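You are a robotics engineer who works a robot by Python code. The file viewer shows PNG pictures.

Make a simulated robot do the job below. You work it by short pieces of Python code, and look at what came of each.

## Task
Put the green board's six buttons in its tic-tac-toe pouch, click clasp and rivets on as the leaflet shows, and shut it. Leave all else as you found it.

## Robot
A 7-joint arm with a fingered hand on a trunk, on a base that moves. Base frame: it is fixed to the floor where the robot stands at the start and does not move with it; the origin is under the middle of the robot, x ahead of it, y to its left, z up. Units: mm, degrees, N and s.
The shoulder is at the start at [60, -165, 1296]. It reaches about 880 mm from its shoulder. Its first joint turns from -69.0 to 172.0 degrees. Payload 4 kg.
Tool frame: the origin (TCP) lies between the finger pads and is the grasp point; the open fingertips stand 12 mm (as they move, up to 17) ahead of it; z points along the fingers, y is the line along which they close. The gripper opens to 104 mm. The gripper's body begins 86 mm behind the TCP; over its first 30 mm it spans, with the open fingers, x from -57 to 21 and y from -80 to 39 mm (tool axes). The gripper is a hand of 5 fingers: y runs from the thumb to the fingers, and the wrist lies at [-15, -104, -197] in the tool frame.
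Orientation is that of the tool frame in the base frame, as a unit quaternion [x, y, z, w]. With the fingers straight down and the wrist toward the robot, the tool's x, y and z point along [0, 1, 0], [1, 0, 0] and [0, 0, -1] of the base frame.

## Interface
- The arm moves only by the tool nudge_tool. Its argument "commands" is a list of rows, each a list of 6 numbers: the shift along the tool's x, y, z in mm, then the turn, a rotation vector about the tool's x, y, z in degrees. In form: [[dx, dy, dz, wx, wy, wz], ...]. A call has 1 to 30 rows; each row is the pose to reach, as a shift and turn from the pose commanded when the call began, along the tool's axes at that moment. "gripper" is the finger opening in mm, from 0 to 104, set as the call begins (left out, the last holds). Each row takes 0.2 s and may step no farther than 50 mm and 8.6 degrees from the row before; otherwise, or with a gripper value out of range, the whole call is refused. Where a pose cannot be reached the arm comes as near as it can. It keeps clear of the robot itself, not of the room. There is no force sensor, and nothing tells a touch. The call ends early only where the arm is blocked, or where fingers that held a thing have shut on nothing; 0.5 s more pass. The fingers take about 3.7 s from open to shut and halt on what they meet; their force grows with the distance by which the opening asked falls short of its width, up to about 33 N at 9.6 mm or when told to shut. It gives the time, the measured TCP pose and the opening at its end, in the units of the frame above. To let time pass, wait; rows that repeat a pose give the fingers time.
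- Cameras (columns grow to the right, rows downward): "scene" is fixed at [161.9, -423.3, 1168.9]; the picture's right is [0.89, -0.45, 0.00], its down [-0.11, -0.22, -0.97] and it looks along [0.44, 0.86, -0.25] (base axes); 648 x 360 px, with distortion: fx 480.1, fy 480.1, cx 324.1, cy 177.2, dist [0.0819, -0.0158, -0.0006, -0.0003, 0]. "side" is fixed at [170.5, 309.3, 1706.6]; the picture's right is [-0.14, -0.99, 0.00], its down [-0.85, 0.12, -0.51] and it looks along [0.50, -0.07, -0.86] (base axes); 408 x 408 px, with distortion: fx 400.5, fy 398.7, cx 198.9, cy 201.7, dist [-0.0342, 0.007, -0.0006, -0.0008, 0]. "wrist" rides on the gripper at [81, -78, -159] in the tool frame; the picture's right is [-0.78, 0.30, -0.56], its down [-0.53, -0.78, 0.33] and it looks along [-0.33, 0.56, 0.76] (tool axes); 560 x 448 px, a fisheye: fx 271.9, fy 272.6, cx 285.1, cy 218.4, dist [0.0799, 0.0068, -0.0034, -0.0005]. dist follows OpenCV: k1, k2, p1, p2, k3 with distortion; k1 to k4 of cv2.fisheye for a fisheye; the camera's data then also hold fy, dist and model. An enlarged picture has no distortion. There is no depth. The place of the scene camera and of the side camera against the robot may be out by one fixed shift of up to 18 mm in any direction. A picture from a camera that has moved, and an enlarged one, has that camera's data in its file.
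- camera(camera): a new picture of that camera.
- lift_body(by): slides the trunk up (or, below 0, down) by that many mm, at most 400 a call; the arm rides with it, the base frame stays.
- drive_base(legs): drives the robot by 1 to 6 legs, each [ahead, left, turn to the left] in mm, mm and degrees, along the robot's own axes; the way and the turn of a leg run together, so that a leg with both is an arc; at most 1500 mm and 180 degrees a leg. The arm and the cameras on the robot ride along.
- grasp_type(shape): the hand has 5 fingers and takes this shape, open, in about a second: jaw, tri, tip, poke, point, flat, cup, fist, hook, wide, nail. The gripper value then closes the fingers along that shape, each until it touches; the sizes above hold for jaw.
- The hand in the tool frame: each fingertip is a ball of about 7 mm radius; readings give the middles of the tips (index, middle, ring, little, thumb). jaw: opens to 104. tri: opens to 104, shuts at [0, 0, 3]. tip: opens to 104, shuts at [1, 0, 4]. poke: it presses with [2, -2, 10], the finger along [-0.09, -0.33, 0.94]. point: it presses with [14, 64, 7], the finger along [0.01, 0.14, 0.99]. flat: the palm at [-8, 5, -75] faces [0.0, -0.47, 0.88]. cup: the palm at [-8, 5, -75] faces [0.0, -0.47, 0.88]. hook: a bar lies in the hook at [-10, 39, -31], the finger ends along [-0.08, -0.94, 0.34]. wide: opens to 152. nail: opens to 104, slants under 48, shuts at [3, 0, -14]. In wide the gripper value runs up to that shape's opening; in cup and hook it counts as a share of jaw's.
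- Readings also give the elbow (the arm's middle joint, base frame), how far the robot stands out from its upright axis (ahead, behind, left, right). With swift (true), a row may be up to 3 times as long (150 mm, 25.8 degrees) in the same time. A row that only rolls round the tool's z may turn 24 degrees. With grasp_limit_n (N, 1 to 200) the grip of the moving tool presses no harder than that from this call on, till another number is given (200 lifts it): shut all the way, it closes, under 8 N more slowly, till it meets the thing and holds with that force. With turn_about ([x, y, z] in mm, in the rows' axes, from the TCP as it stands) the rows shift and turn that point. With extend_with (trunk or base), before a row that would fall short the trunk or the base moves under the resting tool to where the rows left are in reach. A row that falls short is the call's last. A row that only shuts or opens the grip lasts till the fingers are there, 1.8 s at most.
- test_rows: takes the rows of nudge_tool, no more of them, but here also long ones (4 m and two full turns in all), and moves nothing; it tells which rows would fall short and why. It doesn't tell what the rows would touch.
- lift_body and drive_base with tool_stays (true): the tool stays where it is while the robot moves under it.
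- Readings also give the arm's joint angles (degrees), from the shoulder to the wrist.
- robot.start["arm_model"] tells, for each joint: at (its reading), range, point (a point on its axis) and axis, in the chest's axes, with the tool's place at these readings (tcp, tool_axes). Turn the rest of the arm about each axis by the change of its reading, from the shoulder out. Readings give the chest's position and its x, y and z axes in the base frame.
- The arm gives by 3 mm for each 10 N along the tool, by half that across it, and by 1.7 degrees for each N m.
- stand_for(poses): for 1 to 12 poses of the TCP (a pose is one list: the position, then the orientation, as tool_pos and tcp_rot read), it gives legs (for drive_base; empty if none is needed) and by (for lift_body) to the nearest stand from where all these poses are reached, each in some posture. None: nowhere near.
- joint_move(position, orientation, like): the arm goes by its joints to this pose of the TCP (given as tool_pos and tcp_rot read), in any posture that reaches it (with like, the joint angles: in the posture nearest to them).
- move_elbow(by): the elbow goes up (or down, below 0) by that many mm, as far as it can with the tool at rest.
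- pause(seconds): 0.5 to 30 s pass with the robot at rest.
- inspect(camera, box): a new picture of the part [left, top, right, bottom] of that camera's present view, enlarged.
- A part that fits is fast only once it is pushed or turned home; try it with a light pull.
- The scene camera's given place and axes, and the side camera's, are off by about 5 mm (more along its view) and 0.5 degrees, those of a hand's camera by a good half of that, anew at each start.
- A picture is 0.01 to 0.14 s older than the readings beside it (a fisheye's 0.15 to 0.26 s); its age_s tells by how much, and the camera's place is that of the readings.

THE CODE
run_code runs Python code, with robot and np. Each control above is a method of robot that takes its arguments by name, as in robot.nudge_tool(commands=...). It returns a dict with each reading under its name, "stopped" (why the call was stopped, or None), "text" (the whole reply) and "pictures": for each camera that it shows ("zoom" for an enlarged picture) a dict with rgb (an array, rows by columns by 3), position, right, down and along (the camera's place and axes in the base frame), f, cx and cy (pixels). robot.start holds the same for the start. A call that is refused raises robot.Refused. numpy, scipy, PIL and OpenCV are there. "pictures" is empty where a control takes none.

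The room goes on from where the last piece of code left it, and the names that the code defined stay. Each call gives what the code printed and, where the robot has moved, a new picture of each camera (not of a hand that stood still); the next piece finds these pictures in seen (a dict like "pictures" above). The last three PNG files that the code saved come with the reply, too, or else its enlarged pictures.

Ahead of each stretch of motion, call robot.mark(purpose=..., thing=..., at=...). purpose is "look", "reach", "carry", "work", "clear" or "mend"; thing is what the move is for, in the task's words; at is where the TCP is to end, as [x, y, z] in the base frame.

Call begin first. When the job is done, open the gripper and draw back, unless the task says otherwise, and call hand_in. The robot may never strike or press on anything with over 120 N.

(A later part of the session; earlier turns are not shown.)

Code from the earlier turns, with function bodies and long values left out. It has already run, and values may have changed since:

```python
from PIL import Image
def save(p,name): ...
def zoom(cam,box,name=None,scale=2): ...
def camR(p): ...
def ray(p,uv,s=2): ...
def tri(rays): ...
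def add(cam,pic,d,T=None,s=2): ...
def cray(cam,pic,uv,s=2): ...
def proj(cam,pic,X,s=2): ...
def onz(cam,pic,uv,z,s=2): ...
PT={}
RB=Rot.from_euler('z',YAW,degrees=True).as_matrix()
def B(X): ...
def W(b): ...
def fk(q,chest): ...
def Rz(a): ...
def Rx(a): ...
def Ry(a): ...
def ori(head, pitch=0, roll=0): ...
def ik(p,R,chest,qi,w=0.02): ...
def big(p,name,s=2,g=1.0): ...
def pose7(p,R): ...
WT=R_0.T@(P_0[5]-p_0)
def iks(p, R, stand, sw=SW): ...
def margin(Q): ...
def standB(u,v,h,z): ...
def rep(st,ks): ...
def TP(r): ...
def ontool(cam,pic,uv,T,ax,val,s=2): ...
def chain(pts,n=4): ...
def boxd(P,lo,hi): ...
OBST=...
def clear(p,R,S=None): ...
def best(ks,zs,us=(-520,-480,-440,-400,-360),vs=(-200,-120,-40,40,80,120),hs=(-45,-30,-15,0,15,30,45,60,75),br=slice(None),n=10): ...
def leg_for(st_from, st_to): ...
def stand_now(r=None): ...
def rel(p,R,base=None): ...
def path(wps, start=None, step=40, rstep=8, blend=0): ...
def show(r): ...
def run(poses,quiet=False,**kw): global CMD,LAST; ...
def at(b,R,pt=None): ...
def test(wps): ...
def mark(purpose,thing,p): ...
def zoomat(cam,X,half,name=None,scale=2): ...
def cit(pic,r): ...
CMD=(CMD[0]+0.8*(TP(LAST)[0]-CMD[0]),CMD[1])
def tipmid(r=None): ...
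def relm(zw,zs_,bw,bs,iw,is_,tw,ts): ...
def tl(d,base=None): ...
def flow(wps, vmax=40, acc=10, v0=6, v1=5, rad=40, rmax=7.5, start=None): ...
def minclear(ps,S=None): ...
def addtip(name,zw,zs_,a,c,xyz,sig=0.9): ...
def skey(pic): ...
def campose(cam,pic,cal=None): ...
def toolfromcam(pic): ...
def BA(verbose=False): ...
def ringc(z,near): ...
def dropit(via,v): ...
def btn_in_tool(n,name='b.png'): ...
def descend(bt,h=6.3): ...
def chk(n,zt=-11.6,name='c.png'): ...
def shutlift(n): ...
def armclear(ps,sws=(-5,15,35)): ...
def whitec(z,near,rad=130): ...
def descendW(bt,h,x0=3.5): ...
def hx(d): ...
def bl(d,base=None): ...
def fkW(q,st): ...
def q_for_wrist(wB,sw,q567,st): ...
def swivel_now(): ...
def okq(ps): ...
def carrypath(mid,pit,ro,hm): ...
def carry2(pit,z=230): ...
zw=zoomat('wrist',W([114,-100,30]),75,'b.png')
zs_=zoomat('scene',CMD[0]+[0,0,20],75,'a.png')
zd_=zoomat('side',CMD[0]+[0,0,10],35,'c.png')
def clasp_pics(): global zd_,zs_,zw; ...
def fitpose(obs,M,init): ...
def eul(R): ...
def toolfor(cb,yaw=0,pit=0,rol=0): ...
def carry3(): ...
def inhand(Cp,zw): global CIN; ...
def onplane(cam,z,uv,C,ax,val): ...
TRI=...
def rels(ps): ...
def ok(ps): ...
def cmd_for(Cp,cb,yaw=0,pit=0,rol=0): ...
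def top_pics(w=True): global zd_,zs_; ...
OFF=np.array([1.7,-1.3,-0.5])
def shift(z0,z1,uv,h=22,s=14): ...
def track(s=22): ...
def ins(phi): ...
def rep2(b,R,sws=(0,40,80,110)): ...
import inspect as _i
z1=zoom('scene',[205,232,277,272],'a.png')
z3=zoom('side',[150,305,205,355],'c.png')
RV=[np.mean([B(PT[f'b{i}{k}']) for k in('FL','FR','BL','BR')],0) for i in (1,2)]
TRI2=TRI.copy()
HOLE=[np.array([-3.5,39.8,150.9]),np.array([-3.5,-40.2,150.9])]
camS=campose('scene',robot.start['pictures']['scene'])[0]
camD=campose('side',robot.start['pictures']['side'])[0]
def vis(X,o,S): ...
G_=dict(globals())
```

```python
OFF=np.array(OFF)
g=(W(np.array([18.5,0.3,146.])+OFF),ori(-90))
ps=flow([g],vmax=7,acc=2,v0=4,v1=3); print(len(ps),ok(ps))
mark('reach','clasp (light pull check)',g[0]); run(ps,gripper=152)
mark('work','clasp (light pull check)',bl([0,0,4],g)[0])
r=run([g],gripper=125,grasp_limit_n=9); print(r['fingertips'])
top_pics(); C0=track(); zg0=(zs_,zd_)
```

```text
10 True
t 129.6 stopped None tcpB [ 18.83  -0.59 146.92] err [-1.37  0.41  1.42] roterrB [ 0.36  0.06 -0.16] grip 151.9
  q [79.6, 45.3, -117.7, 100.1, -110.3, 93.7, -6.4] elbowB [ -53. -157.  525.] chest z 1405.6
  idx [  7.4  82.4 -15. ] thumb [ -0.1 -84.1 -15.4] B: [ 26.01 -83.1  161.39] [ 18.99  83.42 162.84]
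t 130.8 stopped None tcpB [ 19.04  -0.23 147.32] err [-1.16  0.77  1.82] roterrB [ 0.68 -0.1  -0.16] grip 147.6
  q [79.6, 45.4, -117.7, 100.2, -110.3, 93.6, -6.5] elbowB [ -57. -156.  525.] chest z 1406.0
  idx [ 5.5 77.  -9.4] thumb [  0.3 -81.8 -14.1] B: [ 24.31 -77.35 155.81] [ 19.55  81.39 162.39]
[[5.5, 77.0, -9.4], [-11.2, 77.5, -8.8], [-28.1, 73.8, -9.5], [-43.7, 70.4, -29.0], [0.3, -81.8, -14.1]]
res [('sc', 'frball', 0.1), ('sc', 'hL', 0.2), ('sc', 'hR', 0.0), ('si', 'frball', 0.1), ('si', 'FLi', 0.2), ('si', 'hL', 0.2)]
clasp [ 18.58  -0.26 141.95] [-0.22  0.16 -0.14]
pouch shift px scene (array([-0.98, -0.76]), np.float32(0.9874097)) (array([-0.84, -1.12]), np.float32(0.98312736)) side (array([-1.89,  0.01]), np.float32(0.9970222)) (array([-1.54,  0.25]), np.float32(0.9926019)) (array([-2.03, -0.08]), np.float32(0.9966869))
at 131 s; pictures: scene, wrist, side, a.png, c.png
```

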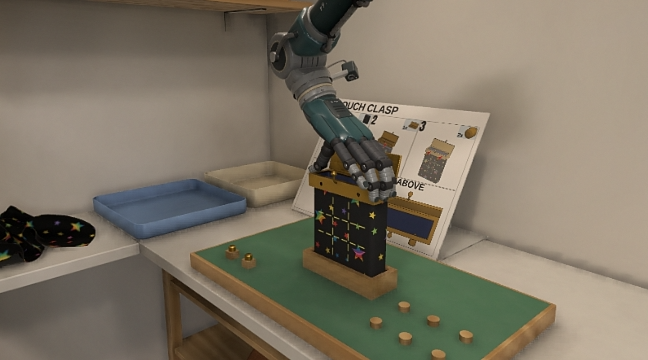

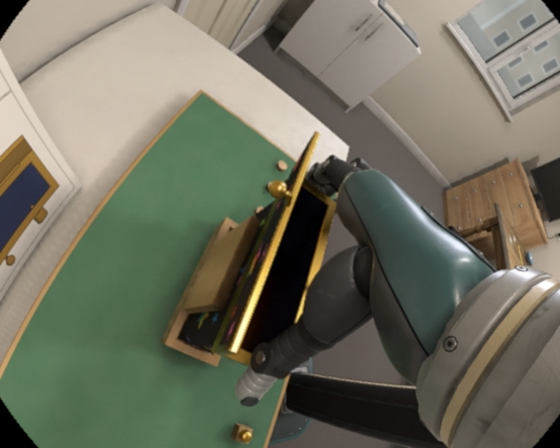

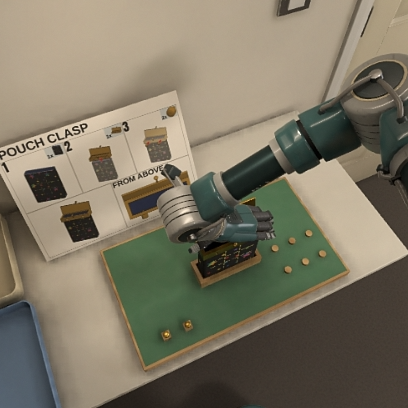

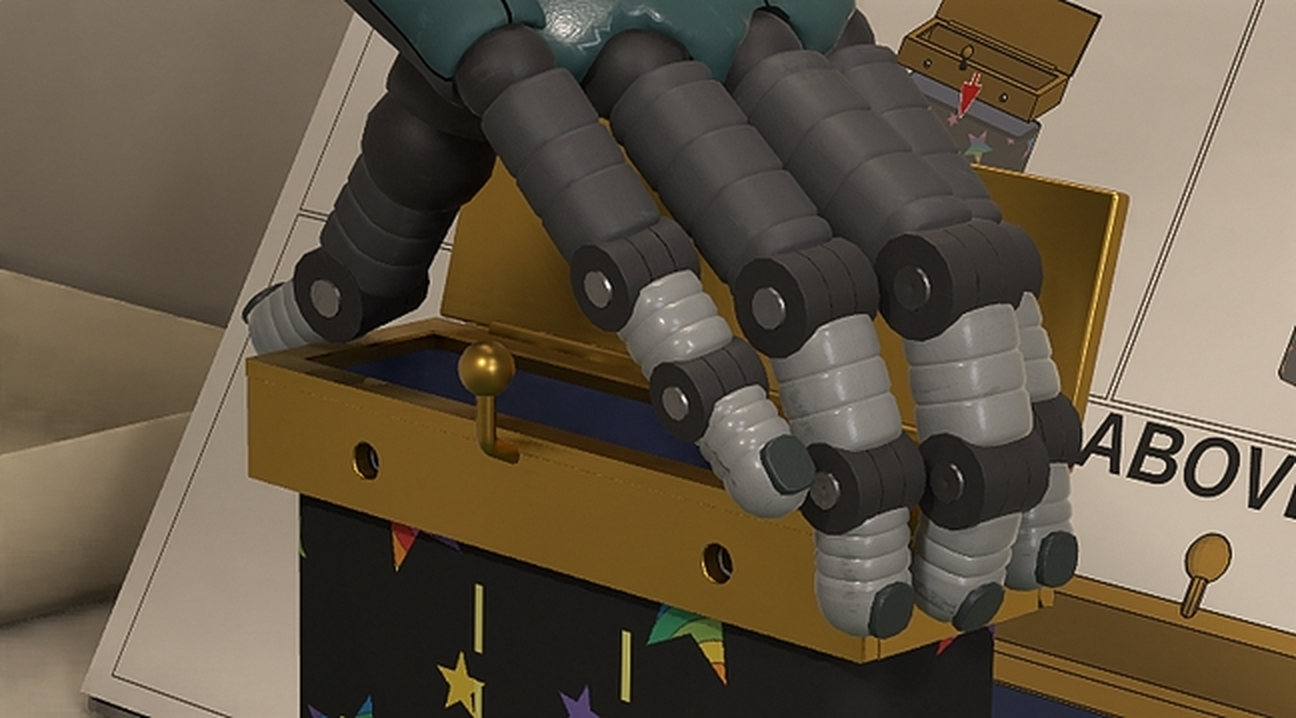

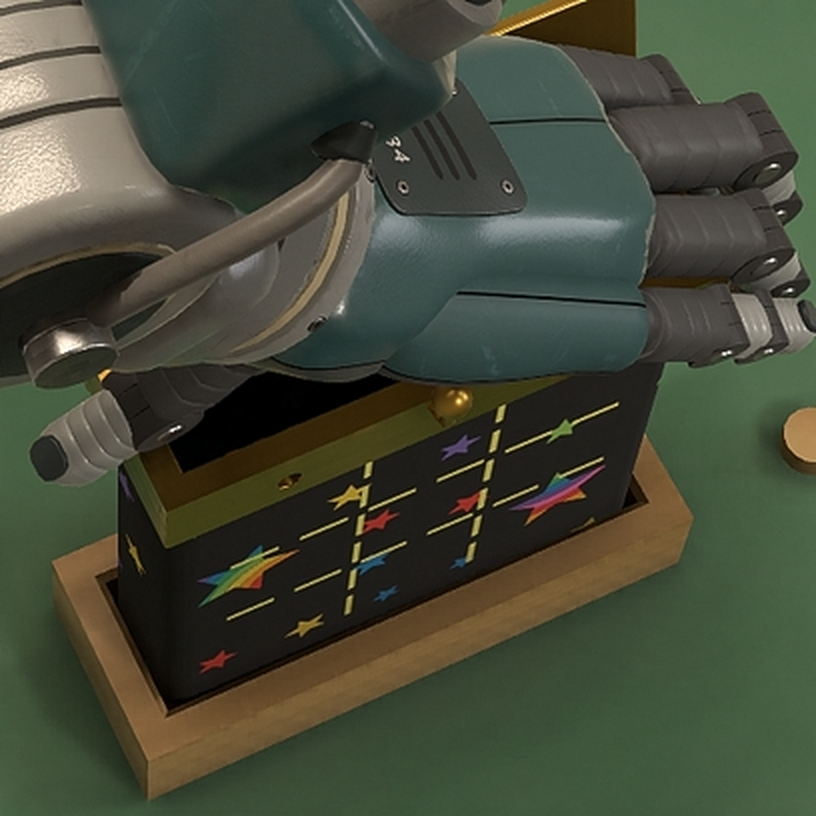

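```python
r=run(path([bl([0,0,4])+(1.5,)])); print(r['fingertips'])
top_pics(); C1=track()
for nm,uv in dict(ball=(487,365),hL=(367,460),hR=(718,563),pouchL=(462,672),pouchR=(626,690),starR=(700,640)).items(): print(nm,shift(zg0[0],zs_,uv,12,14))
```

```text
t 131.9 stopped None tcpB [ 17.6    0.2  150.32] err [-2.6   1.2   0.82] roterrB [ 0.36  0.06 -0.27] grip 146.4
  q [79.9, 45.5, -117.6, 100.5, -110.1, 94.1, -6.3] elbowB [ -54. -159.  527.] chest z 1406.0
  idx [ 5.7 74.1 -8.9] thumb [  0.3 -81.8 -14.1] B: [ 22.96 -73.98 158.75] [ 18.31  81.9  164.92]
[[5.7, 74.1, -8.9], [-11.2, 77.5, -8.8], [-28.4, 73.1, -8.1], [-43.7, 70.4, -29.0], [0.3, -81.8, -14.1]]
res [('sc', 'frball', 0.1), ('sc', 'hL', 0.1), ('sc', 'hR', 0.0), ('si', 'frball', 0.1), ('si', 'FLi', 0.2), ('si', 'hL', 0.1)]
clasp [ 18.12   1.17 142.72] [-0.26 -0.04 -0.75]
pouch shift px scene (array([-8.09, -4.73]), np.float32(0.99616057)) (array([-9.08, -8.79]), np.float32(0.9844699)) side (array([-5.63,  2.11]), np.float32(0.9862316)) (array([-5.34,  2.75]), np.float32(0.982924)) (array([-5.02,  0.87]), np.float32(0.9869964))
ball (array([-10.6 ,  -4.96]), np.float32(0.99180335))
hL (array([-8.76, -3.08]), np.float32(0.95579165))
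hR (array([-9.86, -8.91]), np.float32(0.96741456))
pouchL (array([-6.95, -3.82]), np.float32(0.989508))
pouchR (array([-7.53, -6.42]), np.float32(0.9669034))
starR (array([-8.59, -7.93]), np.float32(0.9855321))
at 132 s; pictures: scene, wrist, side, a.png, c.png
```

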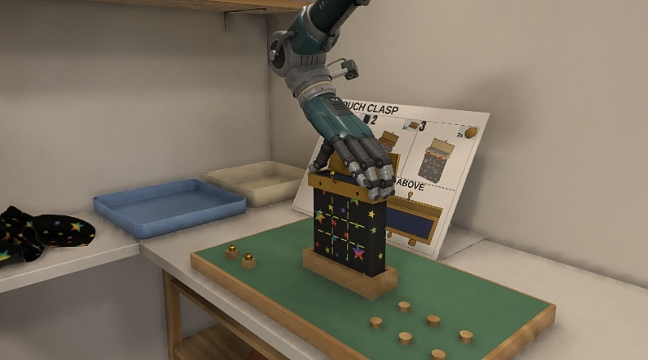

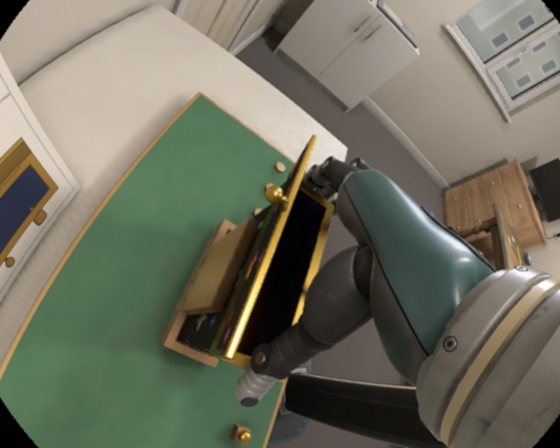

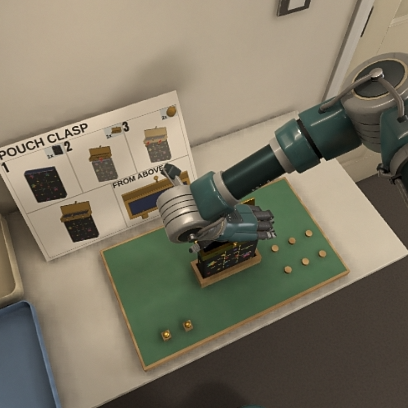

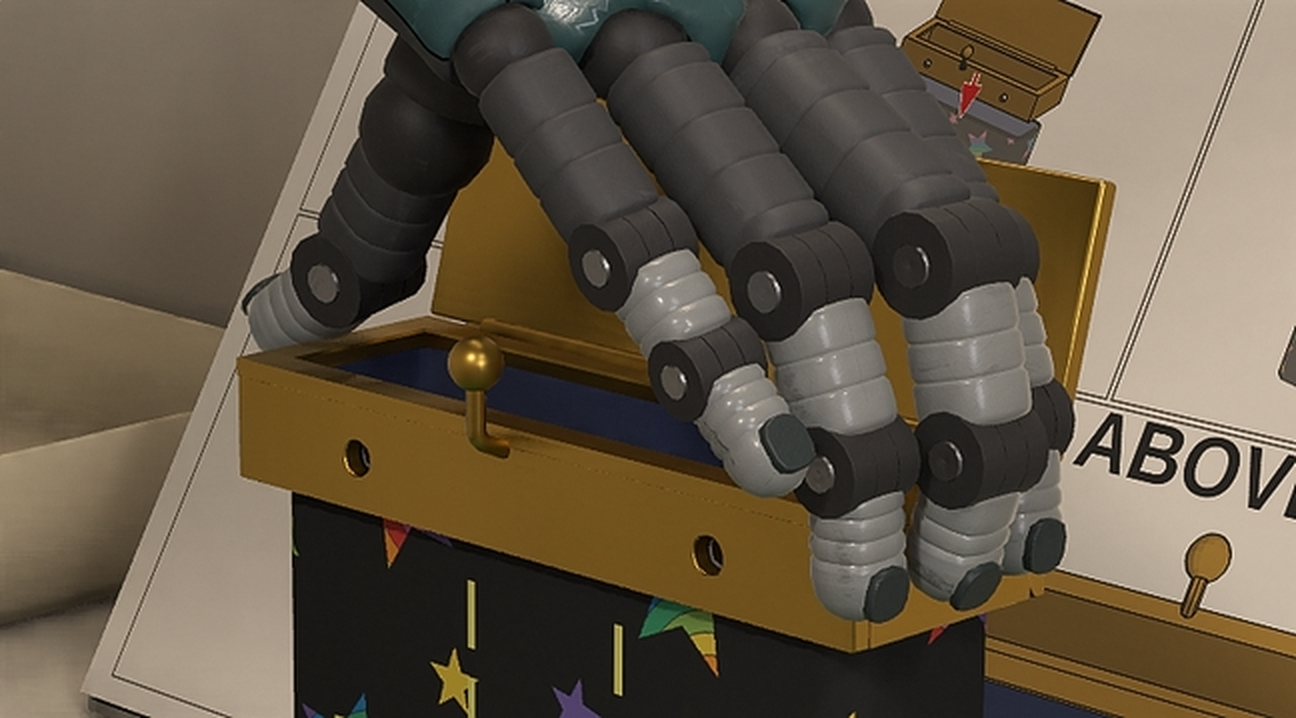

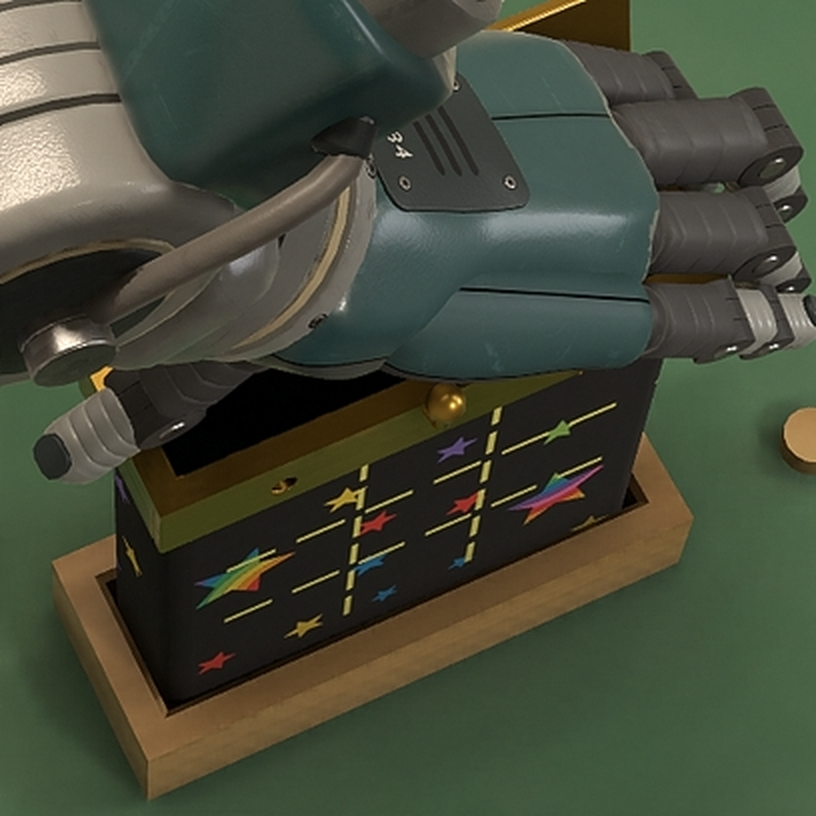

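```python
RVC=[]
for us,ud in [((487.5,305),(238.5,470.5)),((779.8,460),(557.5,322.5))]:
    o,d=cray('scene',z1,us); n=np.cross(d,[0,0,1]); o2,d2=cray('side',z3,ud); X=o2+d2*((o-o2)@n)/(d2@n); print('plane-ray',B(X),'on z',B(onz('side',z3,ud,W([0,0,20.3])[2]))); RVC.append(B(onz('side',z3,ud,W([0,0,20.3])[2])))
OBST['clasp']=([-4,-71,141],[41,71,163]); OBST['lid']=([36,-71,160],[56,71,205]); OBST['ball']=([-15,0,158],[-4,10,179]); OBST['lball']=([55,-10,200],[70,0,215])
RP=ori(-135)
back=bl([0,0,-3]); upp=bl([0,0,50]); ov=(W(np.array([-76.3,139.5,85])+OFF),RP)
mid=(W([-85,60,215]),ori(-110)); mid2=(W([-85,139,170]),ori(-132))
ps=flow([upp,mid,mid2,ov],start=back,vmax=36,acc=9,rad=35)
WIDE=np.vstack([TRI[:36],chain([[0,-35,-90,17],[0,-62,-35,12],[0,-85,-15,8]]),*[chain([[x,28,-72,10],[x,65,-50,10],[x,85,-15,8]]) for x in (8,-10,-28,-45)]])
print(len(ps),minclear(ps[4:],WIDE),armclear(ps,(70,90,110)),ok([back]+ps))
```

```text
plane-ray [-76.53 189.44  18.96] on z [-76.85 189.46  20.3 ]
plane-ray [-76.38 139.62  18.13] on z [-76.89 139.79  20.3 ]
14 {'pouch': 65.3, 'holder': 127.5, 'rv1': 84.0, 'rv2': 95.1, 'rest': 114.2, 'clasp': 60.6, 'lid': 56.6, 'ball': 66.5, 'lball': 90.3, 'leaf': 252.0} {'pouch': 116, 'holder': 232, 'rv1': 213, 'rv2': 222, 'rest': 166, 'clasp': 111, 'lid': 91, 'ball': 117, 'lball': 117, 'leaf': 296, 'table': 230} True
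at 132 s; pictures: scene, wrist, side
```

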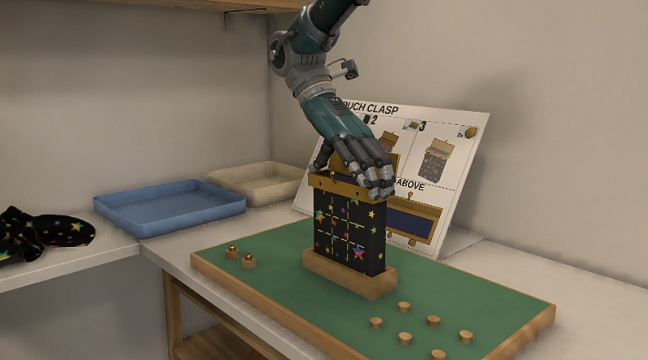

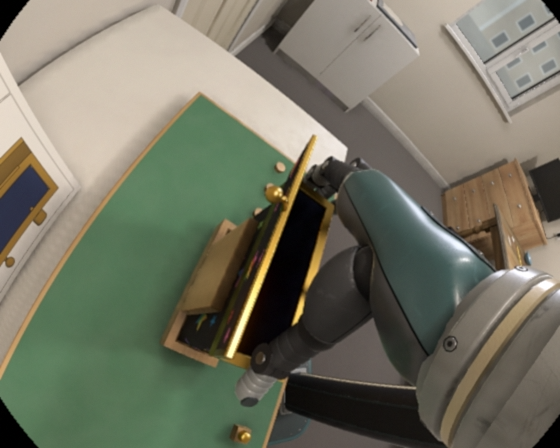

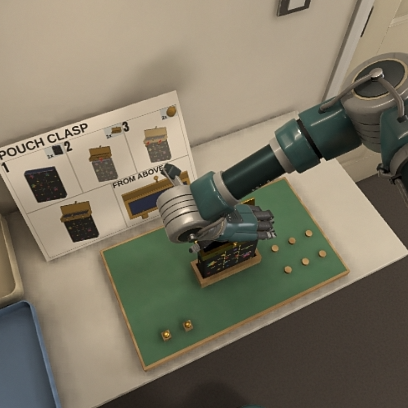

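```python
RVC=[np.array([-76.55,189.45,12.75]),np.array([-76.45,139.6,12.75])]
mark('clear','clasp',upp[0])
run(path([back+(1.5,)]),gripper=152,quiet=True)
mark('reach','first rivet',W(RVC[1]+[0,0,10]))
run(ps)
r=robot.grasp_type(shape='tri'); LAST=r; show(r); print(r['fingertips'])
top_pics(); Cp=track()
```

```text
t 136.1 stopped None tcpB [-75.58 138.8   84.32] err [-0.98  0.6  -0.18] roterrB [0.   0.   0.16] grip 151.6
  q [66.1, 25.8, -107.3, 82.2, -87.2, 90.6, 34.9] elbowB [-51. -48. 444.] chest z 1404.7
  idx [  6.   82.7 -13.5] thumb [  0.1 -83.6 -15.1] B: [-129.64   75.92   97.82] [-16.57 198.    99.42]
t 137.0 stopped None tcpB [-75.34 138.93  84.52] err [-0.74  0.73  0.02] roterrB [0.   0.   0.16] grip 102.4
  q [66.1, 25.8, -107.3, 82.3, -87.2, 90.6, 34.9] elbowB [-52. -50. 444.] chest z 1404.7
  idx [ 7.9 59.4  3.2] thumb [  1.9 -60.3   1.8] B: [-111.62   91.24   81.32] [-31.47 180.35  82.72]
[[7.9, 59.4, 3.2], [-8.7, 59.7, 4.5], [-24.7, -7.0, -50.2], [-37.0, -9.1, -57.0], [1.9, -60.3, 1.8]]
res [('sc', 'frball', 0.1), ('sc', 'hL', 0.2), ('sc', 'hR', 0.1), ('si', 'FLi', 0.2)]
clasp [ 18.55  -0.14 141.71] [-0.12  0.77 -0.17]
pouch shift px scene (array([-1.02, -0.76]), np.float32(0.9873619)) (array([-0.8 , -1.15]), np.float32(0.98221356)) side (array([-1.9 ,  0.02]), np.float32(0.9972202)) (array([-1.46, -0.11]), np.float32(0.9916145)) (array([-2.09, -0.12]), np.float32(0.995974))
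at 137 s; pictures: scene, wrist, side, a.png, c.png
```

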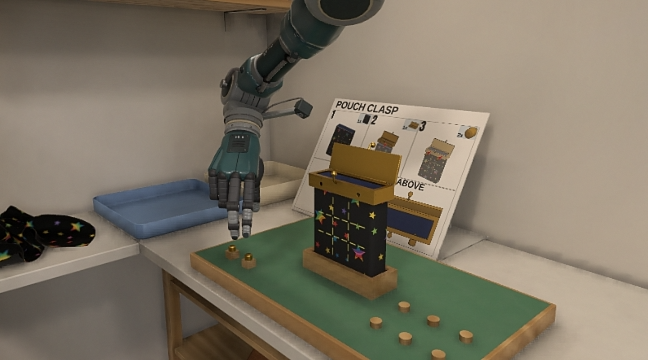

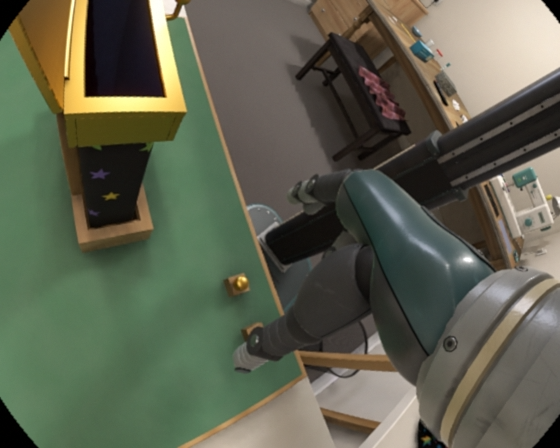

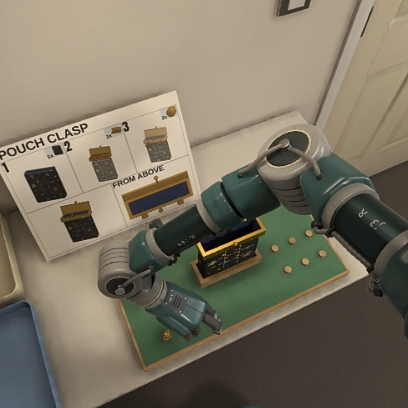

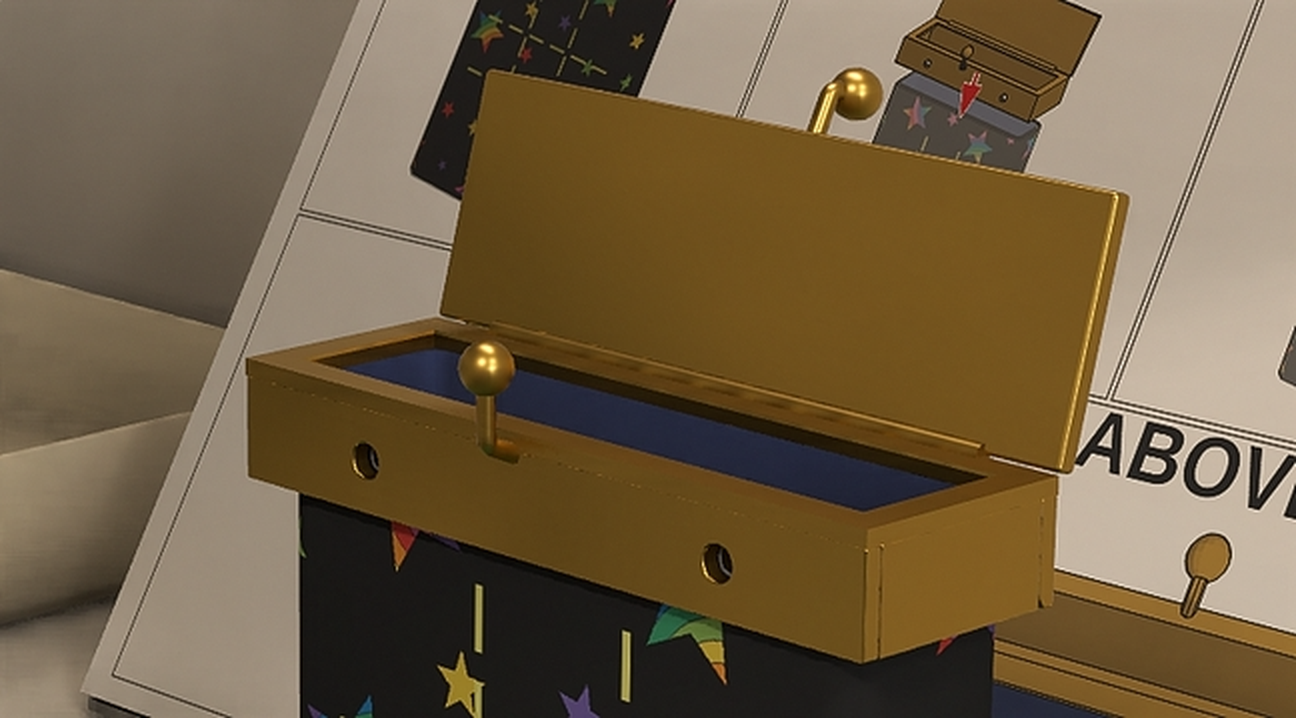

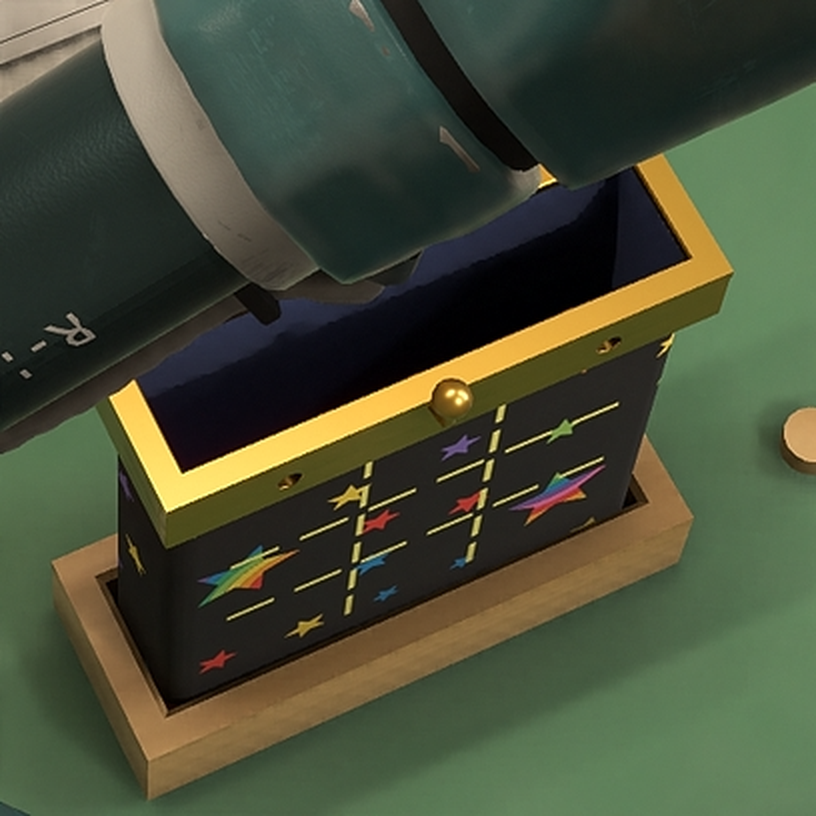

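```python
zrest2=(zs_,zd_)
OFFP=np.array([0.9,-0.7,0.0])
tg=at(RVC[1]+[0,0,7.2+1]+OFFP,RP,[0,1.2,3.7])
ps=flow([tg],vmax=6,acc=2,v0=3,v1=2); print(len(ps),minclear(ps,TRI2),armclear(ps,(70,90,110)))
mark('reach','first rivet',tg[0])
r=run(ps,gripper=24); print(r['fingertips'])
def rv_pics(X=None):
    global zs_,zw,zd_
    T=TP(LAST); X=T[0]+T[1]@[0,1.5,8] if X is None else X
    zs_=zoomat('scene',X,54,'a.png'); zw=zoom('wrist',[236,197,326,287],'b.png'); zd_=zoomat('side',X,34,'c.png')
print(proj('wrist',r['pictures']['wrist'] if 'wrist' in r['pictures'] else robot.camera(camera='wrist')['pictures']['wrist'],TP(r)[0]+TP(r)[1]@[0,1.5,8],1))
rv_pics()
```

```text
12 {'pouch': 55.6, 'holder': 75.5, 'rv1': 20.5, 'rv2': -7.3, 'rest': 94.6, 'clasp': 49.5, 'lid': 43.7, 'ball': 111.8, 'lball': 114.9, 'leaf': 231.2} {'pouch': 81, 'holder': 185, 'rv1': 155, 'rv2': 167, 'rest': 134, 'clasp': 75, 'lid': 68, 'ball': 91, 'lball': 114, 'leaf': 266, 'table': 170}
t 139.8 stopped None tcpB [-76.58 142.12  25.52] err [-1.88  2.37  0.87] roterrB [0.   0.   0.16] grip 25.0
  q [60.4, 20.9, -108.6, 71.0, -89.6, 86.5, 29.8] elbowB [-69. -25. 410.] chest z 1404.7
  idx [ 9.4 18.5  3.1] thumb [  0.5 -20.4   2.7] B: [-82.96 122.37  22.42] [-61.84 156.23  22.82]
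[[9.4, 18.5, 3.1], [-9.1, 19.1, 3.3], [-24.9, -6.9, -55.5], [-35.1, -8.6, -60.8], [0.5, -20.4, 2.7]]
[[275.4  269.36]]
at 140 s; pictures: scene, wrist, side, a.png, b.png, c.png
```

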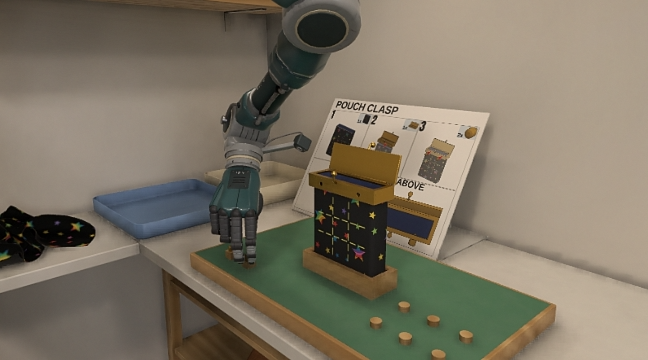

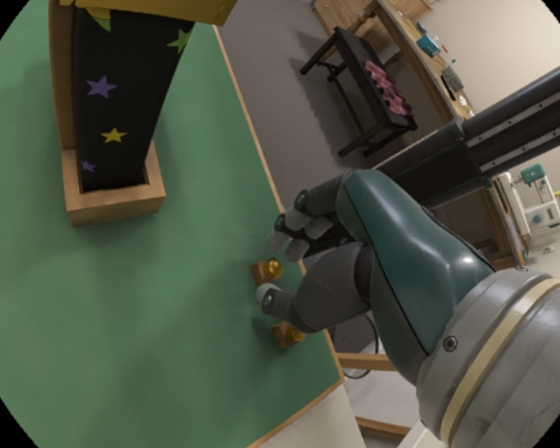

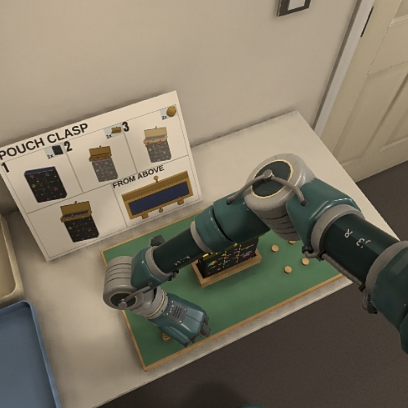

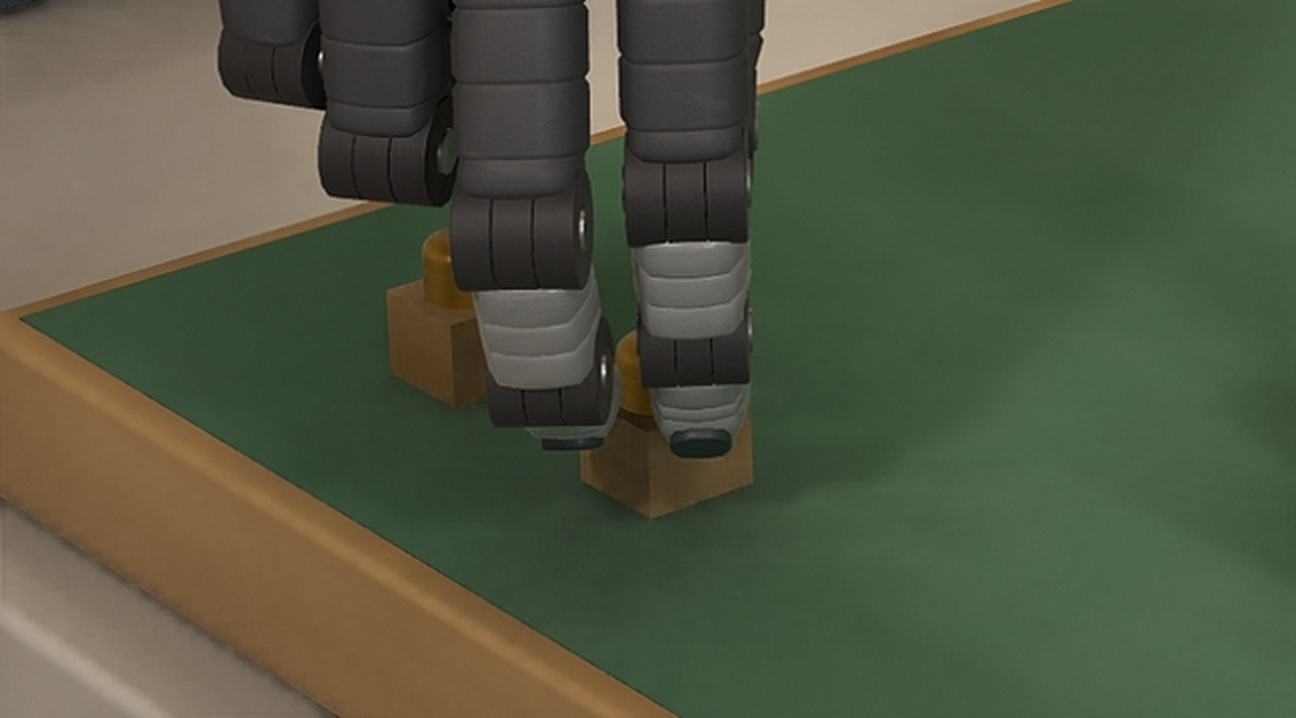

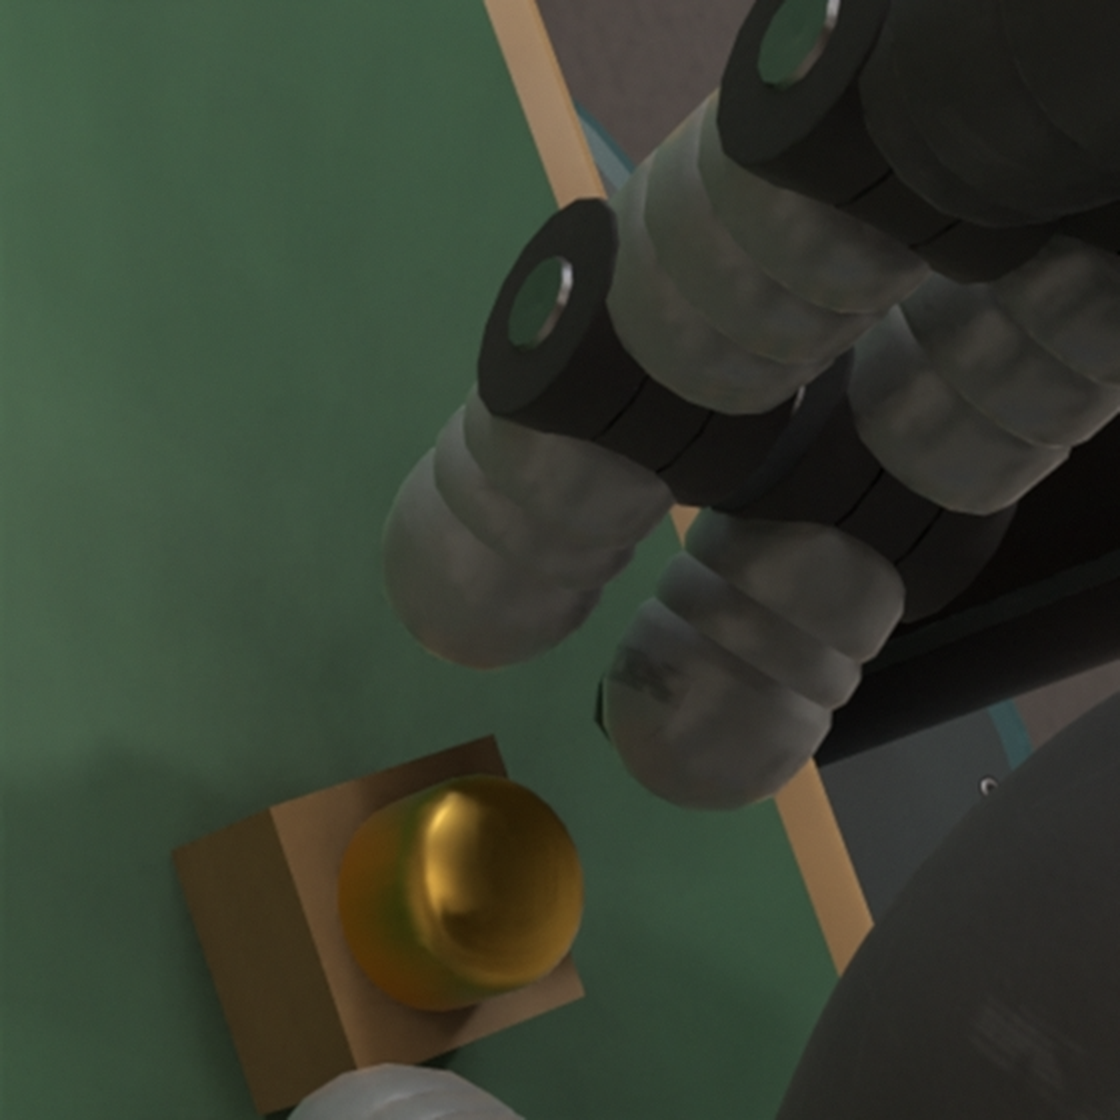

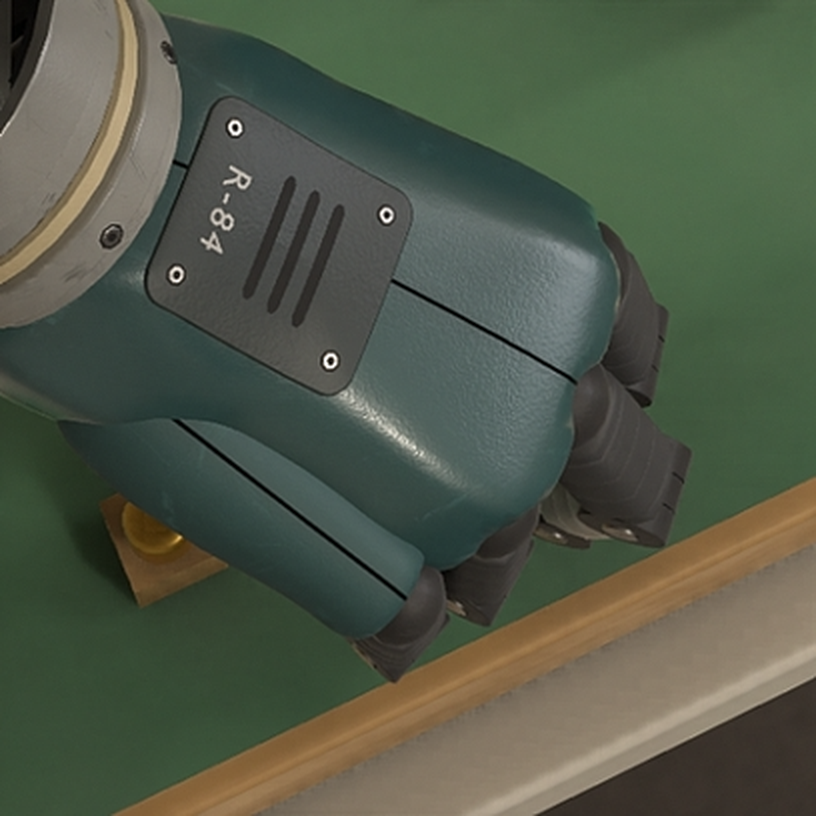

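```python
WB=[232,226,318,312]
zw0=zw; zw=zoom('wrist',WB,'b.png')
Tc=toolfromcam(zw0); print('tool from cam',B(Tc[0]),'CMD',B(CMD[0]))
for k,uv in dict(idx=(493,560),mid=(712,700)).items(): print(k,ontool('wrist',zw0,uv,Tc,2,3.2))
print('block top ctr via wrist',B(onz('wrist',zw0,(428,899.5),W([0,0,12.75])[2])),'true',RVC[1])
for k,uw,us in [('idx',(493,560),(699,405)),('mid',(712,700),(571,400))]:
    X,e=tri([cray('wrist',zw0,uw),cray('scene',zs_,us)]); print(k,B(X),e,Tc[1].T@(X-Tc[0]))
zs2=zoom('scene',[213,240,285,280],'a.png')
```

```text
tool from cam [-75.24 142.03  25.91] CMD [-74.7  139.75  24.65]
idx [ 8.92 18.64  3.2 ]
mid [-8.48 18.64  3.2 ]
block top ctr via wrist [-76.11 140.35  12.75] true [-76.45 139.6   12.75]
idx [-83.42 121.71  19.76] [0.8, 0.8] [ 8.47 20.2   6.14]
mid [-95.8  134.21  20.12] [0.7, 0.7] [-9.12 20.01  5.8 ]
at 140 s; pictures: b.png, a.png
```

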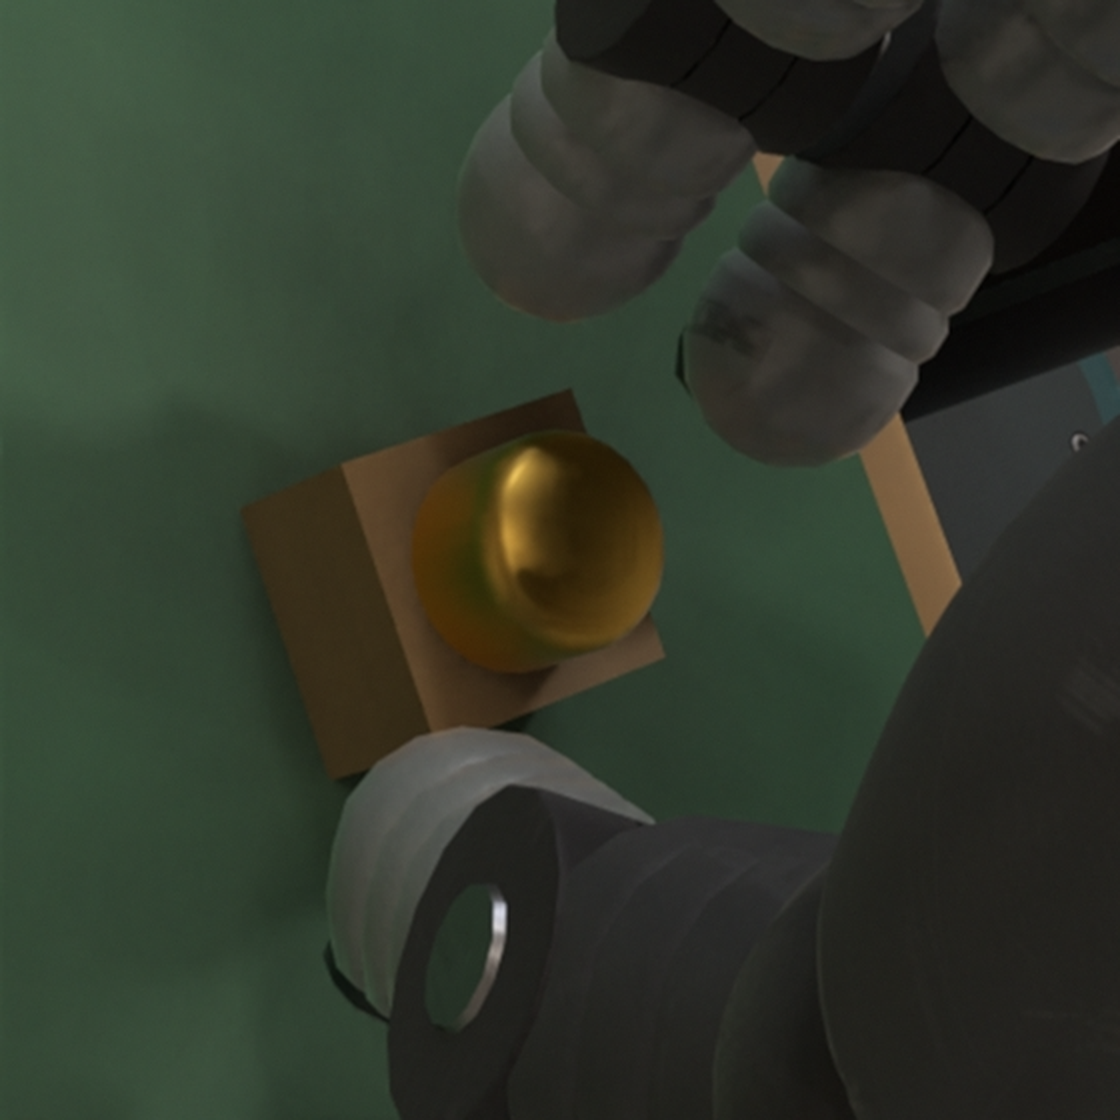

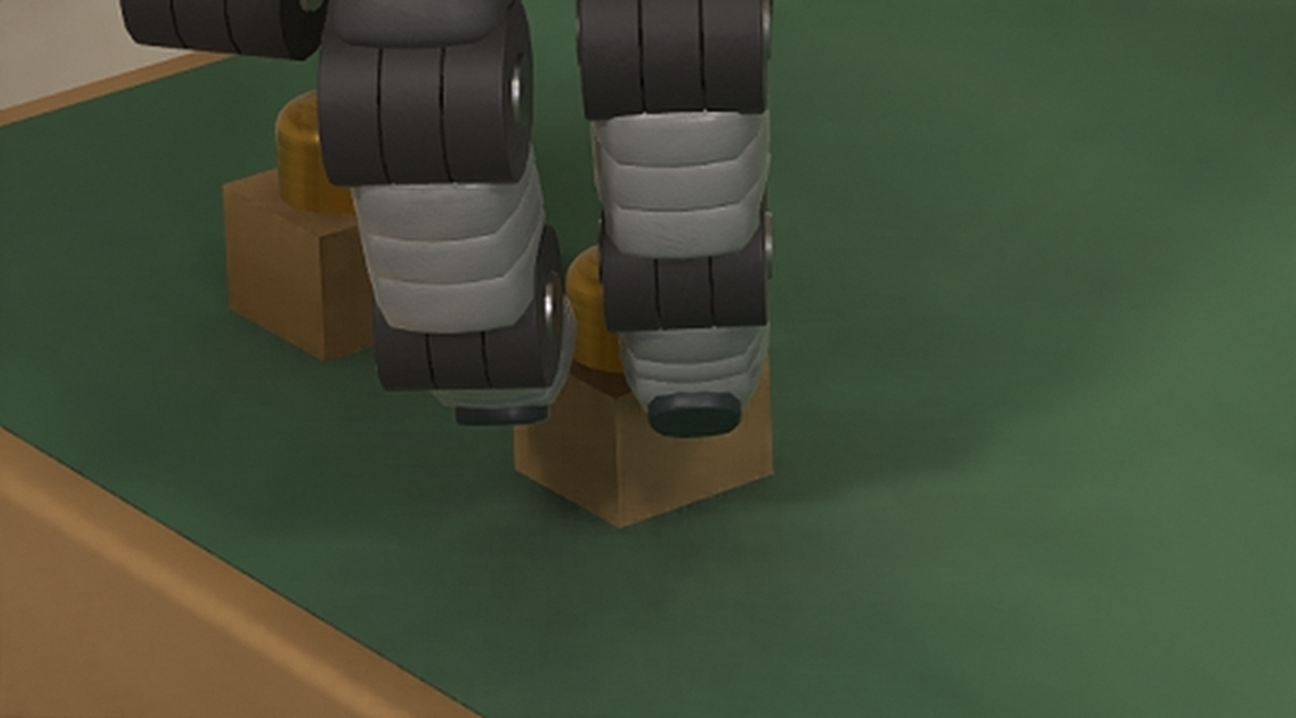

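```python
for k,uw,us in [('idx',(493,560),(694,342)),('mid',(712,700),(500,330))]:
    X,e=tri([cray('wrist',zw0,uw),cray('scene',zs2,us)]); print(k,B(X),e,Tc[1].T@(X-Tc[0]))
from PIL import ImageDraw
def over(cam,pic,name,sph=(),lines=(),s=2):
    im=Image.fromarray(pic['rgb']); im=im.resize((im.width*s,im.height*s),Image.LANCZOS); d=ImageDraw.Draw(im); o,Rc=campose(cam,pic)
    for X,r in sph:
        c=proj(cam,pic,X,s)[0]; rr=r/np.linalg.norm(X-o)*pic['f']*s; d.ellipse([c[0]-rr,c[1]-rr,c[0]+rr,c[1]+rr],outline=(255,0,0))
    for L in lines:
        d.line([tuple(x) for x in proj(cam,pic,L,s)],fill=(0,255,255))
    im.save(name)
def rivlines(p,ax):
    # p = middle of head's underside, ax = toward shaft tip
    ax=ax/np.linalg.norm(ax); a=np.cross(ax,[0.3,0.5,0.81]); a/=np.linalg.norm(a); b=np.cross(ax,a); t=np.linspace(0,2*np.pi,41)[:,None]
    return [p+ax*h+r*(np.cos(t)*a+np.sin(t)*b) for h,r in [(0,6.5),(-7.5,6.5),(-10.3,3.5),(0,2),(10.5,2)]]
Tt=(W([-75.6,141.3,25.5]),Tc[1]); ft=np.array(LAST['fingertips'])
sph=[(Tt[0]+Tt[1]@ft[i],7) for i in (0,1,4)]
over('scene',zs2,'a.png',sph,rivlines(W(RVC[1]),np.array([0,0,-1.]))); over('scene',z1,'c.png',(),rivlines(W(RVC[1]),np.array([0,0,-1.]))+rivlines(W(RVC[0]),np.array([0,0,-1.])))
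over('wrist',zw,'b.png',[(Tc[0]+Tc[1]@ft[i],7) for i in (0,1,4)],rivlines(W(RVC[1])+Tc[0]-Tt[0],np.array([0,0,-1.])))
```

```text
idx [-82.75 121.9   20.83] [0.6, 0.6] [ 8.81 19.59  5.07]
mid [-95.05 134.48  21.47] [0.3, 0.3] [-8.78 19.3   4.45]
at 140 s; pictures: a.png, c.png, b.png
```

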